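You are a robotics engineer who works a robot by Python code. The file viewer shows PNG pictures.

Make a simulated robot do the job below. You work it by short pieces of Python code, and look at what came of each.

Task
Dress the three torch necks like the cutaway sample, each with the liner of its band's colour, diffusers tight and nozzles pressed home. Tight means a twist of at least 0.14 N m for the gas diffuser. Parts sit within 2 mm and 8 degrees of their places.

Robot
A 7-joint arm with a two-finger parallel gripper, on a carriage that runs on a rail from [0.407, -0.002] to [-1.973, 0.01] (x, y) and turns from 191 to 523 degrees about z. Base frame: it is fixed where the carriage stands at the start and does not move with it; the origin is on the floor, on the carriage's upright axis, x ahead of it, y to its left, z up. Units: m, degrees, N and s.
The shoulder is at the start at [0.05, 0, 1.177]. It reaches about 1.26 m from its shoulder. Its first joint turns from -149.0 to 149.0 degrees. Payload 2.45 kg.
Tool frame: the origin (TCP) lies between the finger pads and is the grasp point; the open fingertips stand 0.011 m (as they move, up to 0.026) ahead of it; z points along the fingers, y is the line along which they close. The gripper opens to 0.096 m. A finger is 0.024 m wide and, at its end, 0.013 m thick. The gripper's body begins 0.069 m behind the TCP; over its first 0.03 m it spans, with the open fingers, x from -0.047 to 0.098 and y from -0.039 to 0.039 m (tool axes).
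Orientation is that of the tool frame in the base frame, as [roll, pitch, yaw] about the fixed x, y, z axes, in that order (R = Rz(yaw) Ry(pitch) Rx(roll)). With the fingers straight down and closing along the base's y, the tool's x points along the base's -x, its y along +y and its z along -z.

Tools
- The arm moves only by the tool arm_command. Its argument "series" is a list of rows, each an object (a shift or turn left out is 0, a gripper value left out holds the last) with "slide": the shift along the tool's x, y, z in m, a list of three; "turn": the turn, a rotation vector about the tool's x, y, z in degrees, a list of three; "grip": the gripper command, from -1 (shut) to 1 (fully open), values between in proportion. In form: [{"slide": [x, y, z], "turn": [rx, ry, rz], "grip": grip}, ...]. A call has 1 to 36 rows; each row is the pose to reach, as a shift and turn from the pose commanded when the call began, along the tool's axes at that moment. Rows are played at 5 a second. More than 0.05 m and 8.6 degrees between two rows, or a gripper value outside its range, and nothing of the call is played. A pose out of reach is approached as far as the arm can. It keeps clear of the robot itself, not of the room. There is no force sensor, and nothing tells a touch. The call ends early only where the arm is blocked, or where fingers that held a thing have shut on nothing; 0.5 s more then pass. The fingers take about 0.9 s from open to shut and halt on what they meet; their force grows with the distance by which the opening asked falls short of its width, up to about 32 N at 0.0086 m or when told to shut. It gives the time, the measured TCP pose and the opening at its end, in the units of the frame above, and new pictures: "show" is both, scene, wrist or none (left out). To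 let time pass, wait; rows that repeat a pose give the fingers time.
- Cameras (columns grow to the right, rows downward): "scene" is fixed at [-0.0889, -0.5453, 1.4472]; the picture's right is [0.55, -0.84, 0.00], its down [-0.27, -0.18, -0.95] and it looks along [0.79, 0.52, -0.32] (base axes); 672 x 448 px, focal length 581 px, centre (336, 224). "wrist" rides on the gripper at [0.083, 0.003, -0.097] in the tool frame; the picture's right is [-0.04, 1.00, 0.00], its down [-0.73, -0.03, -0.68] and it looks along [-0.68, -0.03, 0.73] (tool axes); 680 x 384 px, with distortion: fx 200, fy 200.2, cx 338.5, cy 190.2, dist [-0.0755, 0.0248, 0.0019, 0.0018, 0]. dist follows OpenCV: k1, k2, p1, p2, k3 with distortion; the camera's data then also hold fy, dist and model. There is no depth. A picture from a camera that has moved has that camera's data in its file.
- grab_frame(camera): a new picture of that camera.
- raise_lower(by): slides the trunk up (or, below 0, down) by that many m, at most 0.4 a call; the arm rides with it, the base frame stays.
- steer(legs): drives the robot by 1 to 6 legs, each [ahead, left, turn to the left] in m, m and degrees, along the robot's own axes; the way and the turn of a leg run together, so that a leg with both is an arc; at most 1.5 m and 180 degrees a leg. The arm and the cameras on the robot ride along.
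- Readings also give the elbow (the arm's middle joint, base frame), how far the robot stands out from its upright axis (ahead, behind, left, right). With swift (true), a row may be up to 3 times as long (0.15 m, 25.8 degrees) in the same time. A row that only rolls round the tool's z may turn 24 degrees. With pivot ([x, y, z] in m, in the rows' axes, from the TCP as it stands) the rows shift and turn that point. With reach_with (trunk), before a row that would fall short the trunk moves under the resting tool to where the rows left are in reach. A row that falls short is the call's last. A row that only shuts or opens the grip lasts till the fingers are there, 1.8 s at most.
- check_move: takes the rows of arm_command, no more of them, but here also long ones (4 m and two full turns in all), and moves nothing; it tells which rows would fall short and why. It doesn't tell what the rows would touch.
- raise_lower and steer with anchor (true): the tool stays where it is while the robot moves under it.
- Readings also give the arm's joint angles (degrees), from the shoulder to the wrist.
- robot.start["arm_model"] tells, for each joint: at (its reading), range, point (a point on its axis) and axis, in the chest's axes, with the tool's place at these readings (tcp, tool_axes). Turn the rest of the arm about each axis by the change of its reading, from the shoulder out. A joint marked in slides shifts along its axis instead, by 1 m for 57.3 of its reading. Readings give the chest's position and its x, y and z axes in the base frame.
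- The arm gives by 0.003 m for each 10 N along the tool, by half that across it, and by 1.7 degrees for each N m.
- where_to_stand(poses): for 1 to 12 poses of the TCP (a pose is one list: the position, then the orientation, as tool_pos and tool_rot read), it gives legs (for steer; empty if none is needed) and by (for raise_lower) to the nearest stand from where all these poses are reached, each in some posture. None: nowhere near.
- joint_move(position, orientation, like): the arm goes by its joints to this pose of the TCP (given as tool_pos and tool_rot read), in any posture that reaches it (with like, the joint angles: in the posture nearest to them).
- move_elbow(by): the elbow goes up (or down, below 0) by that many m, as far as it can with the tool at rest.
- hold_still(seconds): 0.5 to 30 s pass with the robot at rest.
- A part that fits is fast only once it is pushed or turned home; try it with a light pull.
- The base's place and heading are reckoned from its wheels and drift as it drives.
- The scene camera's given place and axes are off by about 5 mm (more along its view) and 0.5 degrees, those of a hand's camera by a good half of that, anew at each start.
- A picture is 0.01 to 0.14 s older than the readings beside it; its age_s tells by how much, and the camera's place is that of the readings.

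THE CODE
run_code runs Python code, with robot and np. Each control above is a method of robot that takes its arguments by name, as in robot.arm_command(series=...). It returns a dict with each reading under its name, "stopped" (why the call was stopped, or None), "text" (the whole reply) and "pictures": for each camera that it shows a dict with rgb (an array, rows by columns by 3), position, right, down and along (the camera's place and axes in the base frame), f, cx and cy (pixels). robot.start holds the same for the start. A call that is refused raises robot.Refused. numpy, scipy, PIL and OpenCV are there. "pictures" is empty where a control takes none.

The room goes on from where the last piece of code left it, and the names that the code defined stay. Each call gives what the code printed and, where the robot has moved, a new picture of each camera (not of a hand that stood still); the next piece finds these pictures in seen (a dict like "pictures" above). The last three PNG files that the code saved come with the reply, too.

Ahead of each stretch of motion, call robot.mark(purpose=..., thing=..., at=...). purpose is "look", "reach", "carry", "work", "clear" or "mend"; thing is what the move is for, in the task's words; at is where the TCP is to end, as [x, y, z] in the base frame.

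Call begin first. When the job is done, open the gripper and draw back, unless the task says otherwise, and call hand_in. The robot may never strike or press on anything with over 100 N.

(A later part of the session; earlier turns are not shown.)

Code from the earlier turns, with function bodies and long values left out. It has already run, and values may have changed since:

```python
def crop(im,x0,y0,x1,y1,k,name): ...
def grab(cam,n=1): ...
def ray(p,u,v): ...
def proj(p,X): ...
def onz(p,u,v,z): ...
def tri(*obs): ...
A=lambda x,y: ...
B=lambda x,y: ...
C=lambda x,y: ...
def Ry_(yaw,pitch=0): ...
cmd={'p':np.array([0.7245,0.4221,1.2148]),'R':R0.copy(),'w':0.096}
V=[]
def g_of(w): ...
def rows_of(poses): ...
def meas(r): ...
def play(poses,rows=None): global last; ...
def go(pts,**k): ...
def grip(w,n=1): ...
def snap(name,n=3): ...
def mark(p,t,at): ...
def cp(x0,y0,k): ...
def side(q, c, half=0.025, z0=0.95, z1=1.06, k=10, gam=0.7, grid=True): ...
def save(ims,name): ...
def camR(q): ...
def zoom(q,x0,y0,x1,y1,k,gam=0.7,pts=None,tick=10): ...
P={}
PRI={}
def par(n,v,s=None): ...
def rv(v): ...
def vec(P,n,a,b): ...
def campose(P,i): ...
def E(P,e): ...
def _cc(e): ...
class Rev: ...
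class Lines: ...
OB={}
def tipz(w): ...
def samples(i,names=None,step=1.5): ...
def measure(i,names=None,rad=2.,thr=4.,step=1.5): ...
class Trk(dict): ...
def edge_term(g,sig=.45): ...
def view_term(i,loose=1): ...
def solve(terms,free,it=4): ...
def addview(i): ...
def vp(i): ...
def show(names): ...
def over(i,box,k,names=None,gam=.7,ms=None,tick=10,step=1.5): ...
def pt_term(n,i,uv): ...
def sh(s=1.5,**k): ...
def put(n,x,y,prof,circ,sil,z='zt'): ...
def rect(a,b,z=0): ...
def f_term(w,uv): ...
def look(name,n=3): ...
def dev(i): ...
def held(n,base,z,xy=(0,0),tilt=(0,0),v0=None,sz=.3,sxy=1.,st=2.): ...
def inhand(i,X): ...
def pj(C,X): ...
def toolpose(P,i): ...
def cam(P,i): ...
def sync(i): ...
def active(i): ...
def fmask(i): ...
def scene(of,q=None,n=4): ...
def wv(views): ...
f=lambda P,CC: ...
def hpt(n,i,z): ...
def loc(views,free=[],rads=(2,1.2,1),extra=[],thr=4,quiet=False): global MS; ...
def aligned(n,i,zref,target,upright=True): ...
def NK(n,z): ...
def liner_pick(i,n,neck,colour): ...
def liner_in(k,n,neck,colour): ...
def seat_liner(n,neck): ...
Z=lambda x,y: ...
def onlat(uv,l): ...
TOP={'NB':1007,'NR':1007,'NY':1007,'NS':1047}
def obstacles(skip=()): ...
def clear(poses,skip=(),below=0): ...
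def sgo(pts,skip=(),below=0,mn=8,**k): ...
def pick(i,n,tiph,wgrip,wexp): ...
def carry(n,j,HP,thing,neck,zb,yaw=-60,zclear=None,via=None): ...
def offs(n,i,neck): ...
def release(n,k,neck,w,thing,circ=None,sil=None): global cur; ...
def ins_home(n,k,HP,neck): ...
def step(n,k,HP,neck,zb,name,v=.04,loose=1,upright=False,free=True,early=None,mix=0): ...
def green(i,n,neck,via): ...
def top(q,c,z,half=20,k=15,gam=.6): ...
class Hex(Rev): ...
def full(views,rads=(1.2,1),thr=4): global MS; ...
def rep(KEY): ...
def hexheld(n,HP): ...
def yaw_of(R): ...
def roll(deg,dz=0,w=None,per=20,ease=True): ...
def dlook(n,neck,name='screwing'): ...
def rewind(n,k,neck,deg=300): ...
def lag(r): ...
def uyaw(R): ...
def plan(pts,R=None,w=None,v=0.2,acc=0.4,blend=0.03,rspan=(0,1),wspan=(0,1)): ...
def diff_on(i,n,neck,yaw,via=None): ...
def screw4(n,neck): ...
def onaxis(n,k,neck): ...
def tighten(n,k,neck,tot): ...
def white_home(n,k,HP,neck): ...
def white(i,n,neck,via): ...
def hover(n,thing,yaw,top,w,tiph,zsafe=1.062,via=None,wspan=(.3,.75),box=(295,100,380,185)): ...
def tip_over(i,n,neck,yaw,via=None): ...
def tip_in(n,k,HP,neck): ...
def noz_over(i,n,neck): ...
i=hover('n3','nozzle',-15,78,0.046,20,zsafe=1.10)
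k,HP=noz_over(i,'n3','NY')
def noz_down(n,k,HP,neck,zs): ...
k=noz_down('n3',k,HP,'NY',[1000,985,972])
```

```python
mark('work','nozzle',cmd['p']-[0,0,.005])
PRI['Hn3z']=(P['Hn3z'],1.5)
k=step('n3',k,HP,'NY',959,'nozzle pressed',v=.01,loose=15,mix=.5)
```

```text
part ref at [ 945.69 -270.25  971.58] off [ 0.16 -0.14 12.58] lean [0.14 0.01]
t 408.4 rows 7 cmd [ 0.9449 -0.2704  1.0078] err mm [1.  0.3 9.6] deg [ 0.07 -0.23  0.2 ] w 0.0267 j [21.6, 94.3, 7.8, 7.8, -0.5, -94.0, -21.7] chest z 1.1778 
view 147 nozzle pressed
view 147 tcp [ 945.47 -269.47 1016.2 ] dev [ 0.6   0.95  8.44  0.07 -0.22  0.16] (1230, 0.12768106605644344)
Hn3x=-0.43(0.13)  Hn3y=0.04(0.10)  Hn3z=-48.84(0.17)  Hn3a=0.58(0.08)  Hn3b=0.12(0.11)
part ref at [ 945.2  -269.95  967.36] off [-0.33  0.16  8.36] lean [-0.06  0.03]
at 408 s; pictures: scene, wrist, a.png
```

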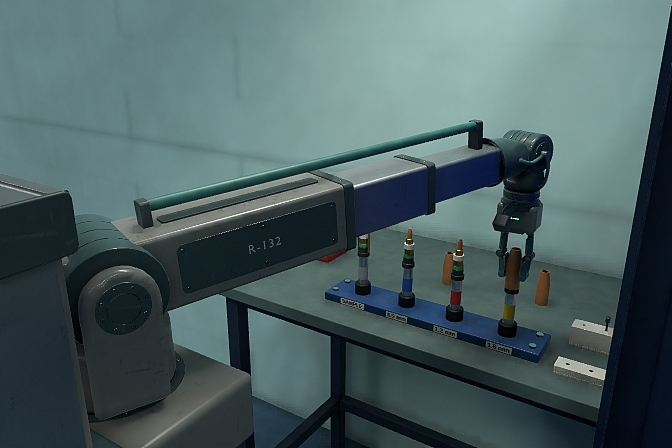

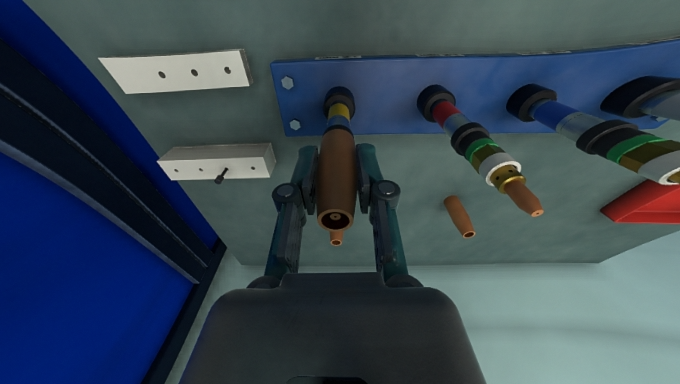

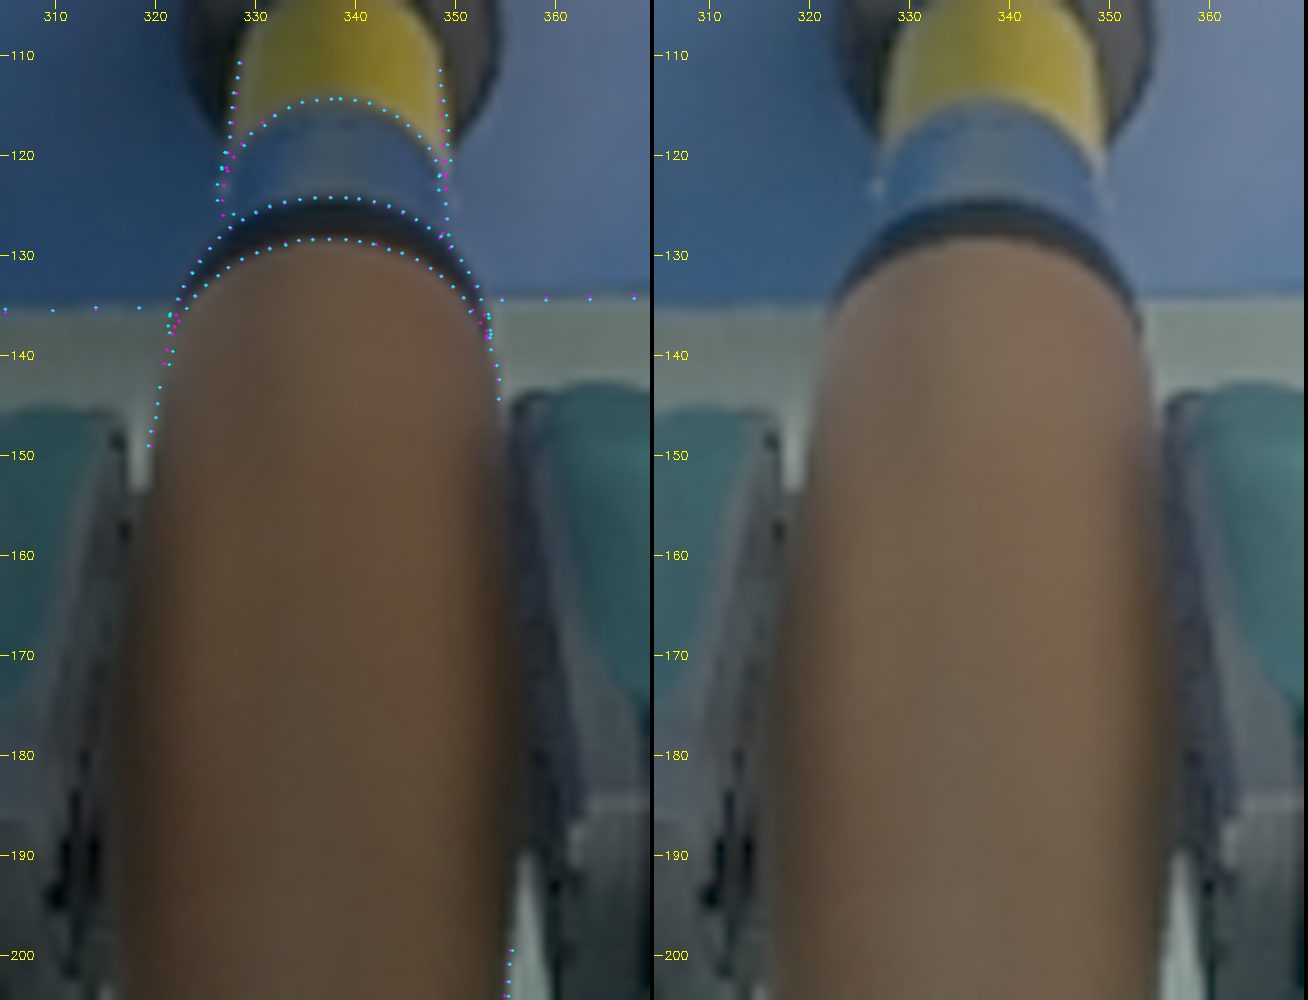

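```python
def pull(n,k,HP,mm=1.8):
    zh=hpt(n,k,0)[2]
    go([cmd['p']+[0,0,(dev(k)[2]+mm)/1e3]],v=.015,acc=.06)
    k=look('nozzle pulled'); V[k]['loose']=6; solve([view_term(k)],vp(k),2); loc([k],quiet=True); loc([k],HP,rads=(1.2,1),thr=3); print('pressed',zh,'pulled',hpt(n,k,0)[2])
    return k,hpt(n,k,0)[2]-zh
k,d=pull('n3',k,HP)
```

```text
t 409.5 rows 5 cmd [ 0.9449 -0.2704  1.018 ] err mm [ 1.1  0.3 -0.8] deg [ 0.07 -0.13  0.2 ] w 0.0267 j [21.6, 94.4, 7.7, 7.7, -0.5, -94.1, -21.8] chest z 1.1774 
view 148 nozzle pulled
view 148 tcp [ 945.52 -269.45 1015.98] dev [ 0.65  0.97 -2.02  0.06 -0.15  0.23] (1230, 0.12586377292423917)
Hn3x=-0.43(0.13)  Hn3y=0.02(0.10)  Hn3z=-48.58(0.17)  Hn3a=0.57(0.08)  Hn3b=0.05(0.11)
pressed 967.3602932087817 pulled 967.4043647573903
at 410 s; pictures: scene, wrist
```

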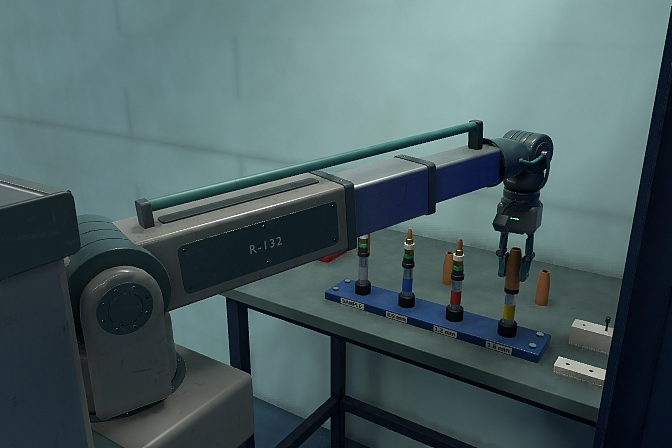

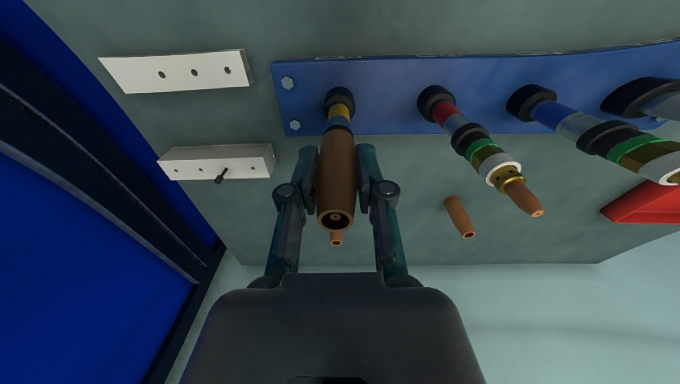

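```python
def noz_release(n,k,neck):
    z=toolpose(P,k)[0][2]; release(n,k,neck,0.046,'nozzle',circ=[0,2,3],sil=[0,1]); TOP[neck]=1047; OB['S'+n].pol={3:1}
    i=look('nozzle released'); V[i]['loose']=3; loc([i],quiet=True); loc([i],['S'+n+'z'],rads=(1,1)); print('hand rose',toolpose(P,i)[0][2]-z)
def noz_fit(n,k,HP,neck):
    k=noz_down(n,k,HP,neck,[998,975]); assert hpt(n,k,0)[2]<977
    mark('work','nozzle',cmd['p']-[0,0,.008]); PRI['H'+n+'z']=(P['H'+n+'z'],1.5)
    k=step(n,k,HP,neck,959,'nozzle pressed',v=.012,loose=15,mix=.5)
    assert hpt(n,k,0)[2]<968.2
    return pull(n,k,HP,2.)
noz_release('n3',k,'NY')
i=hover('n2','nozzle',0,78,0.046,20,zsafe=1.10)
k,HP=noz_over(i,'n2','NR')
k,d=noz_fit('n2',k,HP,'NR')
save([side(V[k],NK('NY',0)/1e3,half=.02,z0=.935,z1=1.06,k=8),side(V[k],NK('NB',0)/1e3,half=.02,z0=.935,z1=1.06,k=8),side(V[70],NK('NS',0)/1e3,half=.02,z0=.935,z1=1.06,k=8)],'a.png')
```

```text
t 410.3 rows 1 cmd [ 0.9449 -0.2704  1.018 ] err mm [ 0.8  0.7 -0.6] deg [ 0.07 -0.13  0.3 ] w 0.0459 j [21.6, 94.5, 7.7, 7.7, -0.5, -94.2, -21.8] chest z 1.1777 
view 149 nozzle released
view 149 tcp [ 945.63 -269.63 1018.26] dev [ 0.76  0.79  0.26  0.08 -0.14  0.25] (1288, 0.13801657675247633)
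Sn3z=967.06(0.06)
hand rose 2.2749411682509617
clear [(51, ('knuckle', 'NR')), (60, ('finger', 'NR')), (69, ('body', 'NR')), (91, ('boom', 'NR'))]
t 413.5 rows 13 cmd [ 1.1558 -0.2833  0.9624] err mm [ 1.6  0.7 -0.3] deg [ 0.1 -0.1  0.2] w 0.0459 j [17.7, 90.1, 13.5, 13.5, 0.1, -90.1, -17.8] chest z 1.1777 
view 150 over n2
view 150 tcp [1156.98 -282.04  963.3 ] dev [1.17 1.27 0.88 0.1  0.02 0.21] (456, 0.11980687241908615)
n2x=1156.45(0.17)  n2y=-282.61(0.16)
in hand [ -0.5141  -0.6339 -37.88  ]
clear [(35, ('boom', 'NY')), (41, ('boom', 'NR')), (89, ('camera', 'NY')), (106, ('knuckle', 'block'))]
t 415.5 rows 8 cmd [ 1.1553 -0.2837  0.8957] err mm [0.9 0.5 0.2] deg [ 0.1 -0.1  0.2] w 0.0459 j [17.7, 86.1, 13.6, 13.6, 0.1, -86.0, -17.9] chest z 1.1777 
t 416.3 rows 1 cmd [ 1.1553 -0.2837  0.8957] err mm [ 0.4  0.1 -0.1] deg [ 0.1 -0.1  0.2] w 0.0272 j [17.8, 86.0, 13.6, 13.6, 0.1, -86.0, -17.9] chest z 1.1777 
view 151 n2 gripped
at grasp [  0.6074   0.1476 -48.8238] dev [0.4888 0.9145 0.5032]
clear [(36, ('boom', 'NY')), (62, ('finger', 'NY')), (63, ('part', 'NY')), (73, ('finger', 'NB'))]
t 419.8 rows 15 cmd [ 0.9452 -0.1605  1.0955] err mm [ 1.3  0.4 -0.3] deg [ 0.1 -0.1  0.2] w 0.0272 j [13.4, 101.0, 7.1, 7.1, 0.1, -100.9, -13.5] chest z 1.1777 
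view 152 n2 over NR
view 152 tcp [ 946.15 -160.32 1095.54] dev [ 0.91  0.17  0.05  0.12 -0.06  0.25] (1035, 0.10444603451721654)
Hn2x=0.30(0.13)  Hn2y=-0.26(0.08)  Hn2z=-48.74(0.13)  Hn2a=-0.05(0.07)  Hn2b=0.05(0.10)
part ref at [ 946.5  -160.48 1046.81] off [ 0.29 -0.41 -0.19] lean [-0.02 -0.07]
part ref at [ 946.5  -160.48 1046.81] off [ 0.29 -0.41 34.81] lean [-0.02 -0.07]
t 421.6 rows 7 cmd [ 0.9451 -0.1603  1.0607] err mm [1.3 1.5 0. ] deg [ 0.1 -0.1  0.2] w 0.0272 j [13.3, 98.2, 7.0, 7.0, 0.1, -98.1, -13.5] chest z 1.1777 
view 153 nozzle at white ring
view 153 tcp [ 946.16 -159.61 1060.5 ] dev [ 1.1   0.68 -0.18  0.12 -0.05  0.25] (1102, 0.10865693609484958)
Hn2x=0.38(0.11)  Hn2y=-0.26(0.08)  Hn2z=-48.75(0.13)  Hn2a=-0.05(0.07)  Hn2b=0.01(0.09)
part ref at [ 946.58 -159.77 1011.75] off [ 0.37  0.3  -0.25] lean [-0.05 -0.07]
part ref at [ 946.58 -159.77 1011.75] off [ 0.37  0.3  13.75] lean [-0.05 -0.07]
t 423.0 rows 5 cmd [ 0.9448 -0.1605  1.0469] err mm [1.  0.6 0.7] deg [ 0.17 -0.14  0.2 ] w 0.0272 j [13.4, 97.1, 6.9, 6.9, 0.1, -97.1, -13.5] chest z 1.1777 
view 154 nozzle sliding
view 154 tcp [ 945.73 -160.14 1047.32] dev [ 0.92  0.37  0.38  0.18 -0.11  0.24] (1137, 0.11608341124669487)
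Hn2x=0.25(0.13)  Hn2y=-0.27(0.08)  Hn2z=-48.71(0.13)  Hn2a=-0.06(0.07)  Hn2b=0.06(0.10)
part ref at [ 946.04 -160.32  998.61] off [-0.18 -0.25  0.61] lean [-0.01 -0.05]
part ref at [ 946.04 -160.32  998.61] off [-0.18 -0.25 23.61] lean [-0.01 -0.05]
t 424.9 rows 8 cmd [ 0.945  -0.1603  1.0233] err mm [1.1 0.6 1.4] deg [ 0.17 -0.14  0.2 ] w 0.0272 j [13.3, 95.2, 6.8, 6.8, 0.1, -95.1, -13.5] chest z 1.1777 
view 155 nozzle sliding
view 155 tcp [ 945.76 -159.78 1023.84] dev [ 0.73  0.54  0.51  0.18 -0.13  0.24] (1197, 0.11769936720875941)
Hn2x=0.12(0.11)  Hn2y=-0.24(0.09)  Hn2z=-48.68(0.12)  Hn2a=-0.04(0.07)  Hn2b=0.13(0.09)
part ref at [ 945.96 -159.91  975.16] off [-0.26  0.15  0.16] lean [ 0.04 -0.08]
part ref at [ 945.96 -159.91  975.16] off [-0.26  0.15 16.16] lean [ 0.04 -0.08]
t 426.6 rows 8 cmd [ 0.9453 -0.1605  1.0072] err mm [-0.7  1.2  9.4] deg [ 0.17 -0.34  0.4 ] w 0.0268 j [13.3, 94.4, 6.8, 6.8, 0.1, -94.3, -13.6] chest z 1.1783 
view 156 nozzle pressed
view 156 tcp [ 945.59 -159.88 1015.78] dev [ 0.28  0.63  8.61  0.08 -0.25  0.38] (1243, 0.13034316048933348)
Hn2x=0.08(0.13)  Hn2y=-0.24(0.09)  Hn2z=-48.31(0.16)  Hn2a=-0.05(0.07)  Hn2b=0.08(0.11)
part ref at [ 945.85 -160.11  967.47] off [-0.37 -0.04  8.47] lean [-0.12  0.04]
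t 427.8 rows 5 cmd [ 0.9453 -0.1605  1.0178] err mm [ 0.3  0.  -3.1] deg [0.17 0.06 0.3 ] w 0.0268 j [13.3, 94.5, 6.8, 6.8, 0.0, -94.5, -13.5] chest z 1.1769 
view 157 nozzle pulled
view 157 tcp [ 945.72 -159.91 1015.07] dev [ 0.41  0.59 -2.71  0.12 -0.04  0.32] (1234, 0.12239465628721713)
Hn2x=0.12(0.13)  Hn2y=-0.24(0.09)  Hn2z=-47.63(0.16)  Hn2a=-0.07(0.07)  Hn2b=-0.09(0.11)
pressed 967.4714871978513 pulled 967.4457321588629
at 428 s; pictures: scene, wrist, a.png
```

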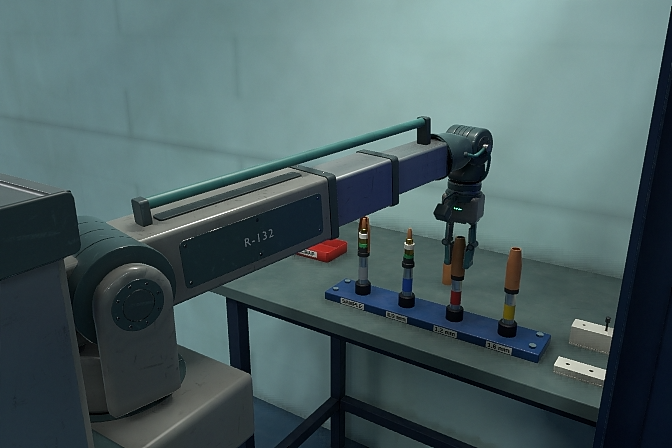

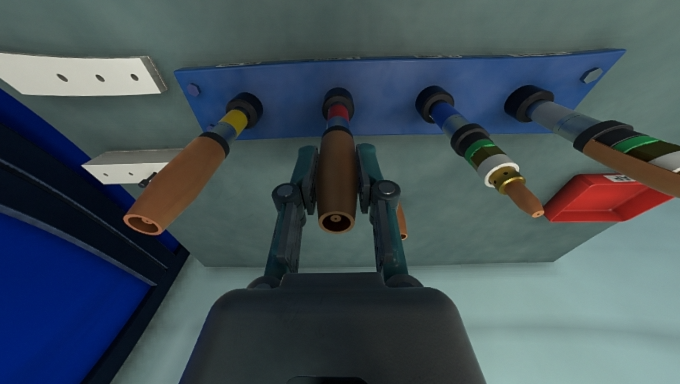

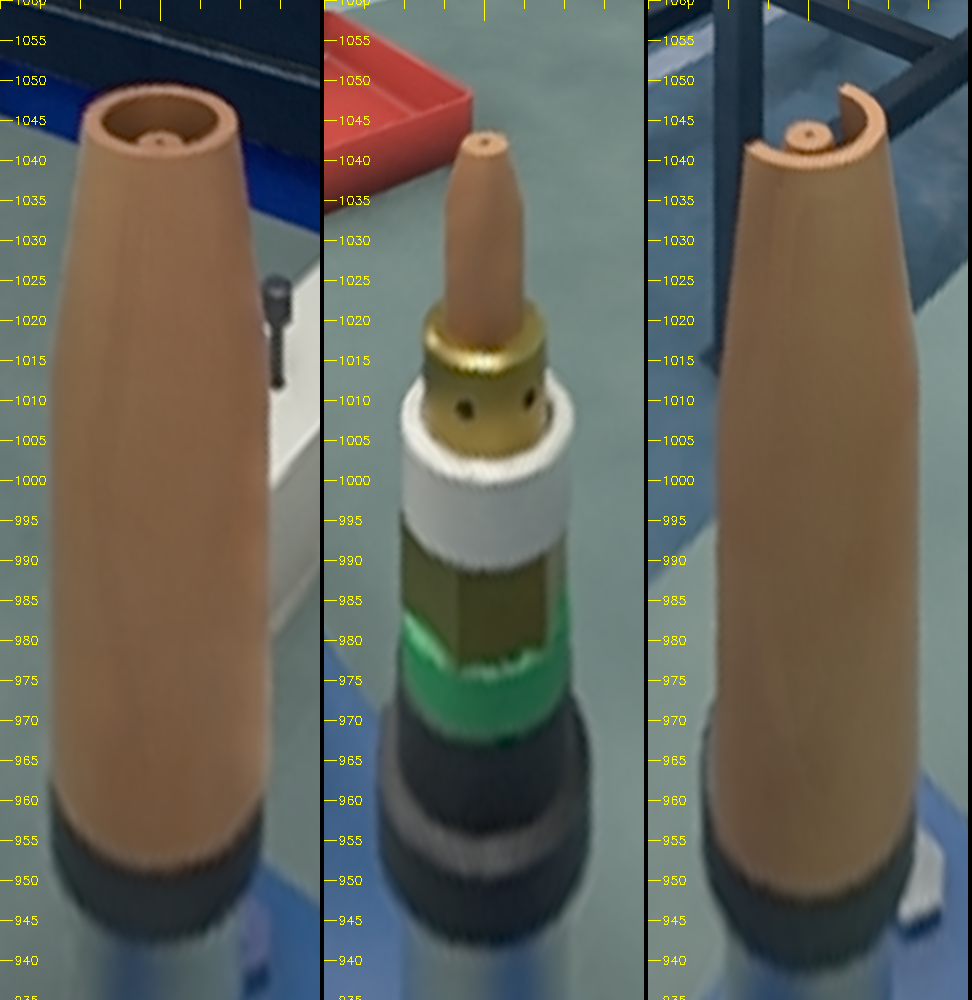

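```python
noz_release('n2',k,'NR')
i=hover('n1','nozzle',0,78,0.046,20,zsafe=1.10)
k,HP=noz_over(i,'n1','NB')
k,d=noz_fit('n1',k,HP,'NB')
save([side(V[k],NK('NR',0)/1e3,half=.02,z0=.935,z1=1.06,k=8),side(V[k],NK('NS',0)/1e3,half=.02,z0=.935,z1=1.06,k=8)],'a.png')
```

```text
t 428.6 rows 1 cmd [ 0.9453 -0.1605  1.0178] err mm [0.6 0.7 0.5] deg [0.17 0.06 0.3 ] w 0.0461 j [13.3, 94.7, 6.9, 6.9, 0.0, -94.7, -13.5] chest z 1.1772 
view 158 nozzle released
view 158 tcp [ 946.6  -159.31 1017.67] dev [ 1.29  1.19 -0.1   0.1  -0.01  0.32] (1302, 0.13478085564242187)
Sn2z=967.03(0.05)
hand rose 2.600621940234305
clear [(51, ('knuckle', 'NB')), (51, ('knuckle', 'NY')), (53, ('finger', 'NB')), (60, ('finger', 'NY'))]
t 431.8 rows 13 cmd [ 1.1399 -0.0652  0.9624] err mm [ 1.   0.8 -0.6] deg [0.1 0.1 0.3] w 0.0461 j [4.3, 90.1, 11.9, 11.9, 0.1, -90.1, -4.5] chest z 1.1772 
view 159 over n1
view 159 tcp [1140.8   -64.35  962.16] dev [ 0.93  0.87 -0.26  0.05  0.06  0.3 ] (263, 0.11787658579687496)
n1x=1140.42(0.25)  n1y=-64.62(0.28)
in hand [ -0.3471  -0.2995 -36.7416]
clear [(38, ('boom', 'NB')), (59, ('boom', 'NR')), (61, ('boom', 'NS')), (72, ('camera', 'NB'))]
t 433.7 rows 7 cmd [ 1.1395 -0.0653  0.8969] err mm [1.1 0.4 0.1] deg [0.1 0.1 0.3] w 0.0461 j [4.2, 85.9, 12.0, 12.0, 0.1, -85.9, -4.5] chest z 1.1772 
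t 434.4 rows 1 cmd [ 1.1395 -0.0653  0.8969] err mm [1.  0.4 0.1] deg [0.1 0.1 0.3] w 0.0275 j [4.2, 85.9, 11.9, 11.9, 0.1, -85.9, -4.5] chest z 1.1772 
view 160 n1 gripped
at grasp [ -0.0472  -0.833  -50.2032] dev [0.9886 1.5259 0.7449]
clear [(60, ('boom', 'NR')), (62, ('boom', 'NS')), (72, ('finger', 'NR')), (72, ('finger', 'NS'))]
t 437.7 rows 14 cmd [ 0.9461 -0.0503  1.0969] err mm [0.6 0.7 0.6] deg [0.1 0.1 0.3] w 0.0275 j [4.2, 101.3, 6.7, 6.7, 0.1, -101.4, -4.5] chest z 1.1772 
view 161 n1 over NB
view 161 tcp [ 946.33  -49.71 1097.06] dev [0.22 0.59 0.15 0.06 0.05 0.33] (1110, 0.1097070916646462)
Hn1x=0.09(0.13)  Hn1y=-0.42(0.08)  Hn1z=-50.14(0.13)  Hn1a=-0.53(0.07)  Hn1b=-0.13(0.10)
part ref at [ 946.38  -50.08 1046.92] off [-0.48  0.   -0.08] lean [-0.09  0.47]
part ref at [ 946.38  -50.08 1046.92] off [-0.48  0.   34.92] lean [-0.09  0.47]
t 439.5 rows 7 cmd [ 0.9463 -0.0503  1.062 ] err mm [ 0.9 -0.1  0.3] deg [-0.   0.1  0.3] w 0.0275 j [4.3, 98.5, 6.5, 6.5, 0.0, -98.5, -4.5] chest z 1.1772 
view 162 nozzle at white ring
view 162 tcp [ 947.08  -49.9  1062.31] dev [ 0.73  0.41  0.32  0.06 -0.01  0.32] (1147, 0.11319047766212637)
Hn1x=0.12(0.11)  Hn1y=-0.44(0.08)  Hn1z=-50.15(0.12)  Hn1a=-0.54(0.07)  Hn1b=-0.15(0.09)
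part ref at [ 947.21  -50.29 1012.15] off [ 0.35 -0.2   0.15] lean [-0.16  0.48]
part ref at [ 947.21  -50.29 1012.15] off [ 0.35 -0.2  14.15] lean [-0.16  0.48]
t 441.1 rows 6 cmd [ 0.9461 -0.0506  1.0478] err mm [1.3 1.6 0.7] deg [0.02 0.14 0.3 ] w 0.0275 j [4.4, 97.3, 6.5, 6.5, 0.4, -97.7, -4.5] chest z 1.1772 
view 163 nozzle sliding
view 163 tcp [ 947.41  -49.83 1048.43] dev [ 1.27  0.74  0.6  -0.03  0.12  0.32] (1094, 0.1205341823792833)
Hn1x=0.09(0.12)  Hn1y=-0.44(0.08)  Hn1z=-50.14(0.12)  Hn1a=-0.55(0.07)  Hn1b=-0.13(0.09)
part ref at [947.26 -49.87 998.29] off [0.4  0.21 0.29] lean [0.15 0.09]
part ref at [947.26 -49.87 998.29] off [ 0.4   0.21 23.29] lean [0.15 0.09]
t 443.0 rows 8 cmd [ 0.9459 -0.0508  1.0245] err mm [ 0.1  1.9 -0. ] deg [0.02 0.14 0.3 ] w 0.0275 j [4.4, 95.4, 6.4, 6.4, 0.4, -95.8, -4.5] chest z 1.1772 
view 164 nozzle sliding
view 164 tcp [ 946.52  -49.64 1025.  ] dev [ 0.67  1.12  0.45 -0.01  0.16  0.31] (1132, 0.12873033460408567)
Hn1x=-0.07(0.11)  Hn1y=-0.42(0.09)  Hn1z=-50.11(0.12)  Hn1a=-0.53(0.07)  Hn1b=-0.05(0.09)
part ref at [946.17 -49.64 974.89] off [-0.69  0.44 -0.11] lean [0.27 0.06]
part ref at [946.17 -49.64 974.89] off [-0.69  0.44 15.89] lean [0.27 0.06]
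t 444.6 rows 8 cmd [ 0.9465 -0.0509  1.0087] err mm [1.  1.4 9.9] deg [0.02 0.04 0.3 ] w 0.0275 j [4.4, 94.6, 6.5, 6.5, 0.5, -95.0, -4.6] chest z 1.178 
view 165 nozzle pressed
view 165 tcp [ 946.65  -50.11 1017.42] dev [ 0.13  0.83  8.76 -0.01  0.06  0.3 ] (1159, 0.12580039102343243)
Hn1x=0.06(0.13)  Hn1y=-0.38(0.09)  Hn1z=-50.12(0.16)  Hn1a=-0.45(0.07)  Hn1b=-0.26(0.10)
part ref at [946.51 -50.08 967.29] off [-0.35  0.01  8.29] lean [-0.04 -0.02]
t 445.8 rows 5 cmd [ 0.9465 -0.0509  1.0194] err mm [ 0.8  1.8 -2.2] deg [0.02 0.04 0.2 ] w 0.027 j [4.4, 94.7, 6.4, 6.4, 0.5, -94.9, -4.4] chest z 1.1772 
view 166 nozzle pulled
view 166 tcp [ 946.68  -50.14 1016.43] dev [ 0.16  0.8  -2.99 -0.02 -0.02  0.18] (1155, 0.13513476476715103)
Hn1x=-0.07(0.13)  Hn1y=-0.35(0.09)  Hn1z=-49.15(0.16)  Hn1a=-0.43(0.07)  Hn1b=-0.14(0.10)
pressed 967.290050632637 pulled 967.2804843816191
at 446 s; pictures: scene, wrist, a.png
```

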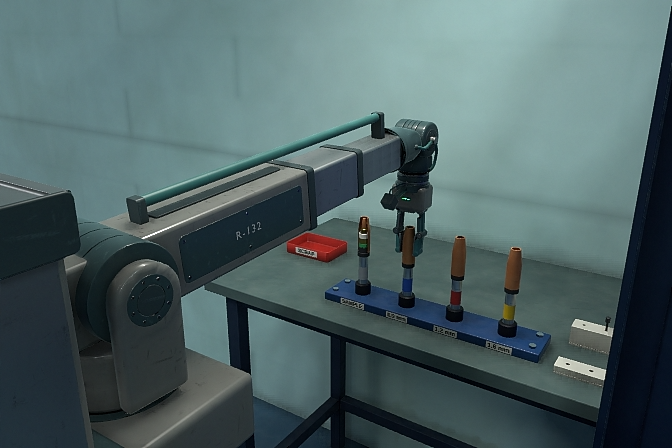

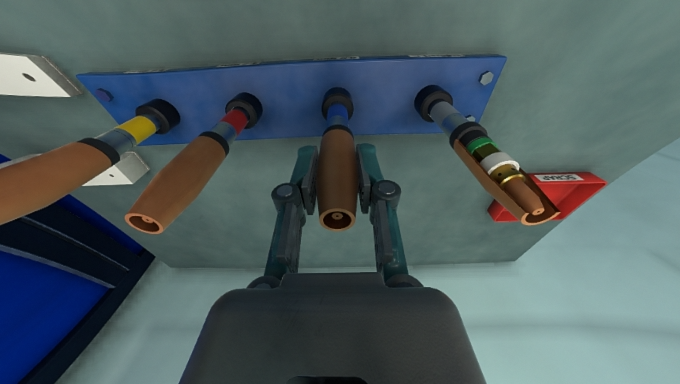

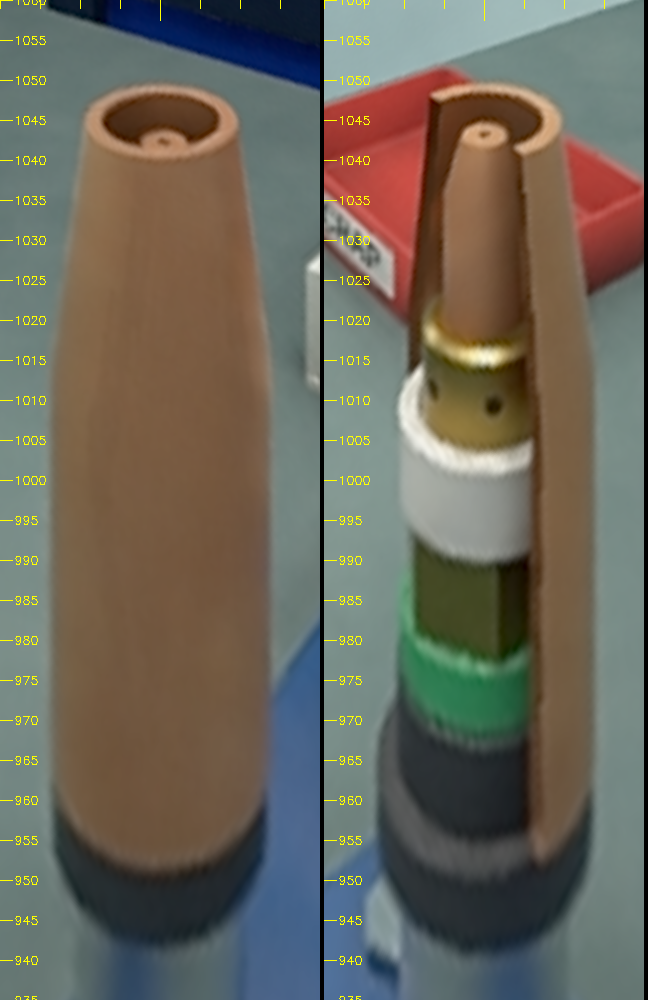

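```python
release('n1',k,'NB',0.05,'nozzle',circ=[0,2,3],sil=[0,1]); TOP['NB']=1047; OB['Sn1'].pol={3:1}
p0=cmd['p'].copy(); end=[0.84,-0.09,1.16]
mark('clear','nozzle',end)
sgo([[p0[0],p0[1],1.11],end],skip=('NB',),R=Ry_(0),w=0.096,wspan=(0,.6))
i=look('final'); loc([i],quiet=True); loc([i],['Sn1z','Sn2z','Sn3z'],rads=(1,1))
save([side(V[i],NK(n,0)/1e3,half=.02,z0=.89,z1=1.06,k=6) for n in('NS','NB','NR','NY')],'a.png')
s=scene(i); save([zoom(V[s],270,200,630,390,4,tick=0)],'b.png')
```

```text
t 446.5 rows 1 cmd [ 0.9465 -0.0509  1.0194] err mm [ 0.8  0.1 -0.4] deg [ 0.12  0.04 -0.  ] w 0.0496 j [4.4, 95.0, 6.4, 6.4, 0.4, -95.2, -4.5] chest z 1.1776 
clear [(40, ('finger', 'NR')), (41, ('knuckle', 'NR')), (43, ('knuckle', 'NS')), (45, ('finger', 'NS'))]
t 448.6 rows 8 cmd [ 0.84 -0.09  1.16] err mm [0.4 1.7 0.6] deg [-0.1 -0.1 -0. ] w 0.0957 j [8.8, 108.9, 4.4, 4.4, -0.1, -108.8, -8.9] chest z 1.1776 
view 167 final
view 167 tcp [ 841.05  -89.   1159.47] dev [ 1.05  1.   -0.53 -0.13 -0.05  0.16] (733, 0.10364533271114182)
Sn1z=966.97(0.22)  Sn2z=966.95(0.21)  Sn3z=966.78(0.21)
at 449 s; pictures: scene, wrist, a.png, b.png
```

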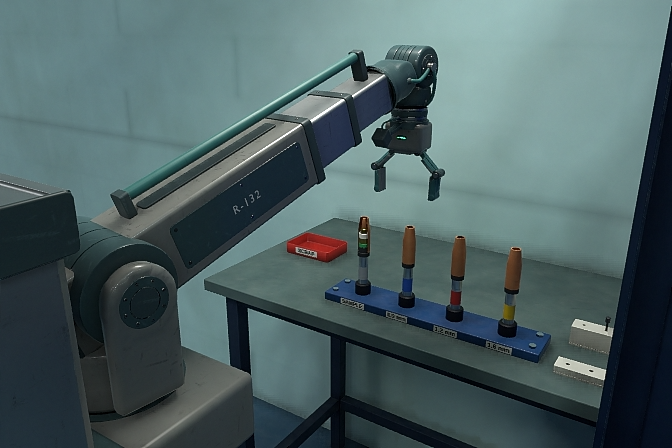

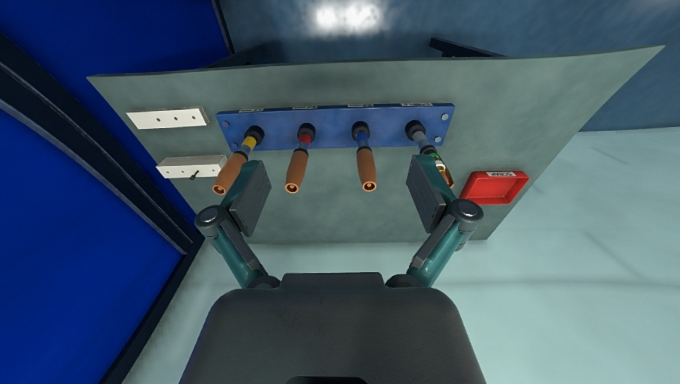

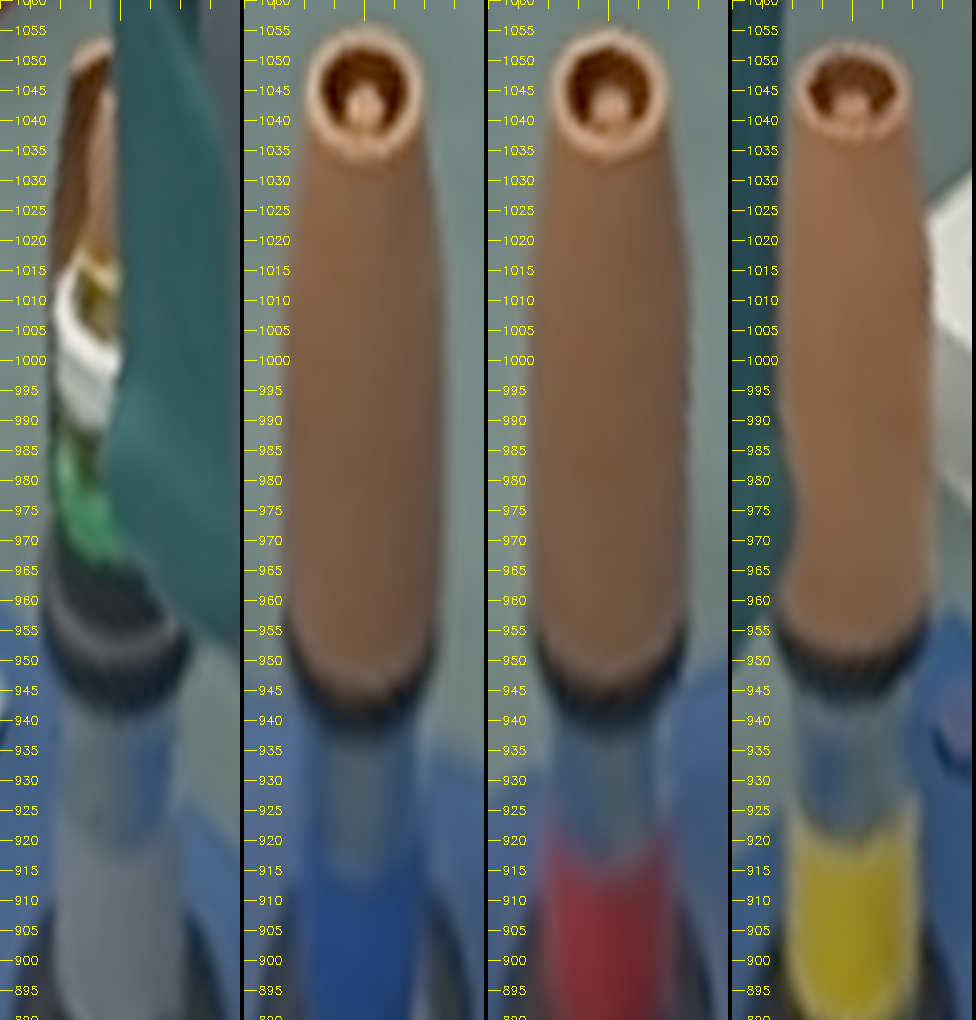

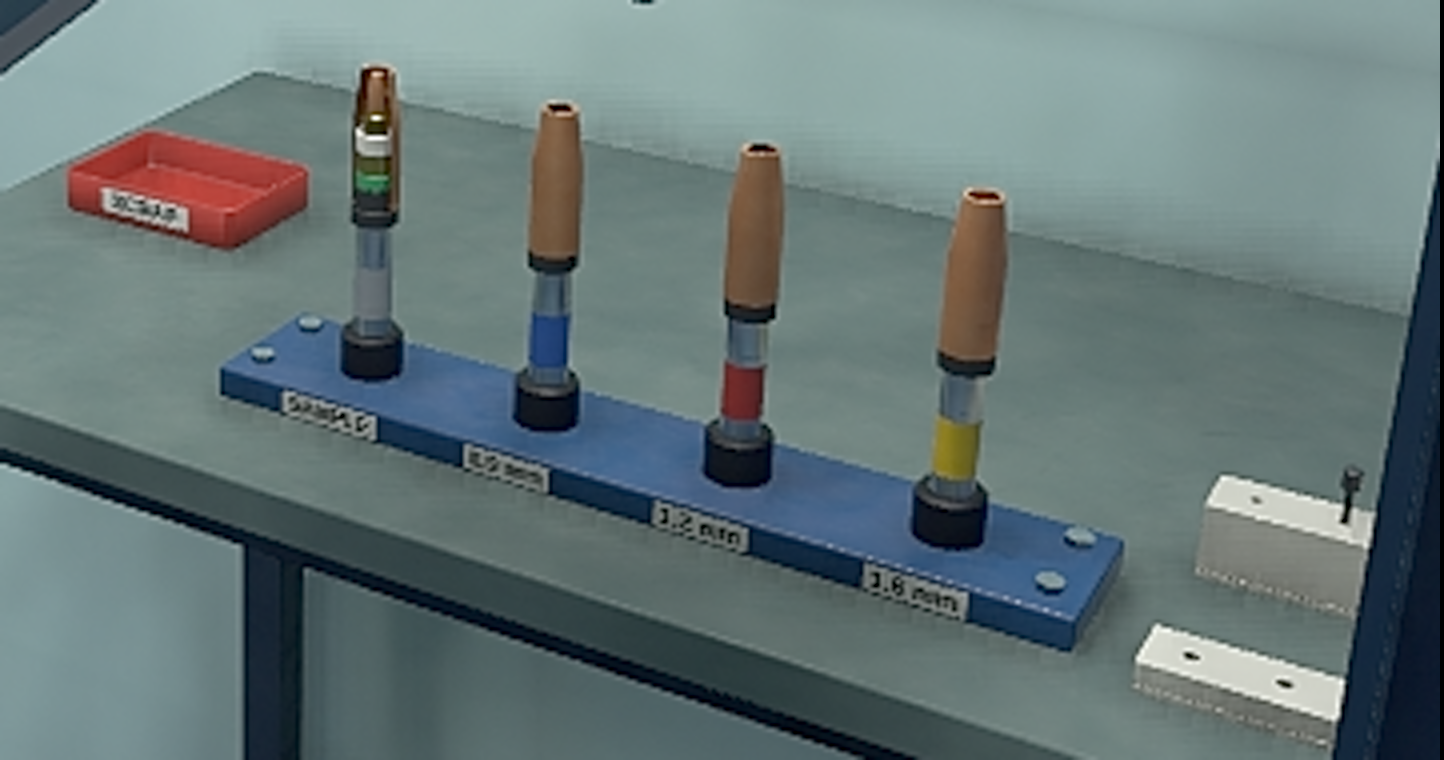

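Request:
hand_in()

```text
Handed in.
```

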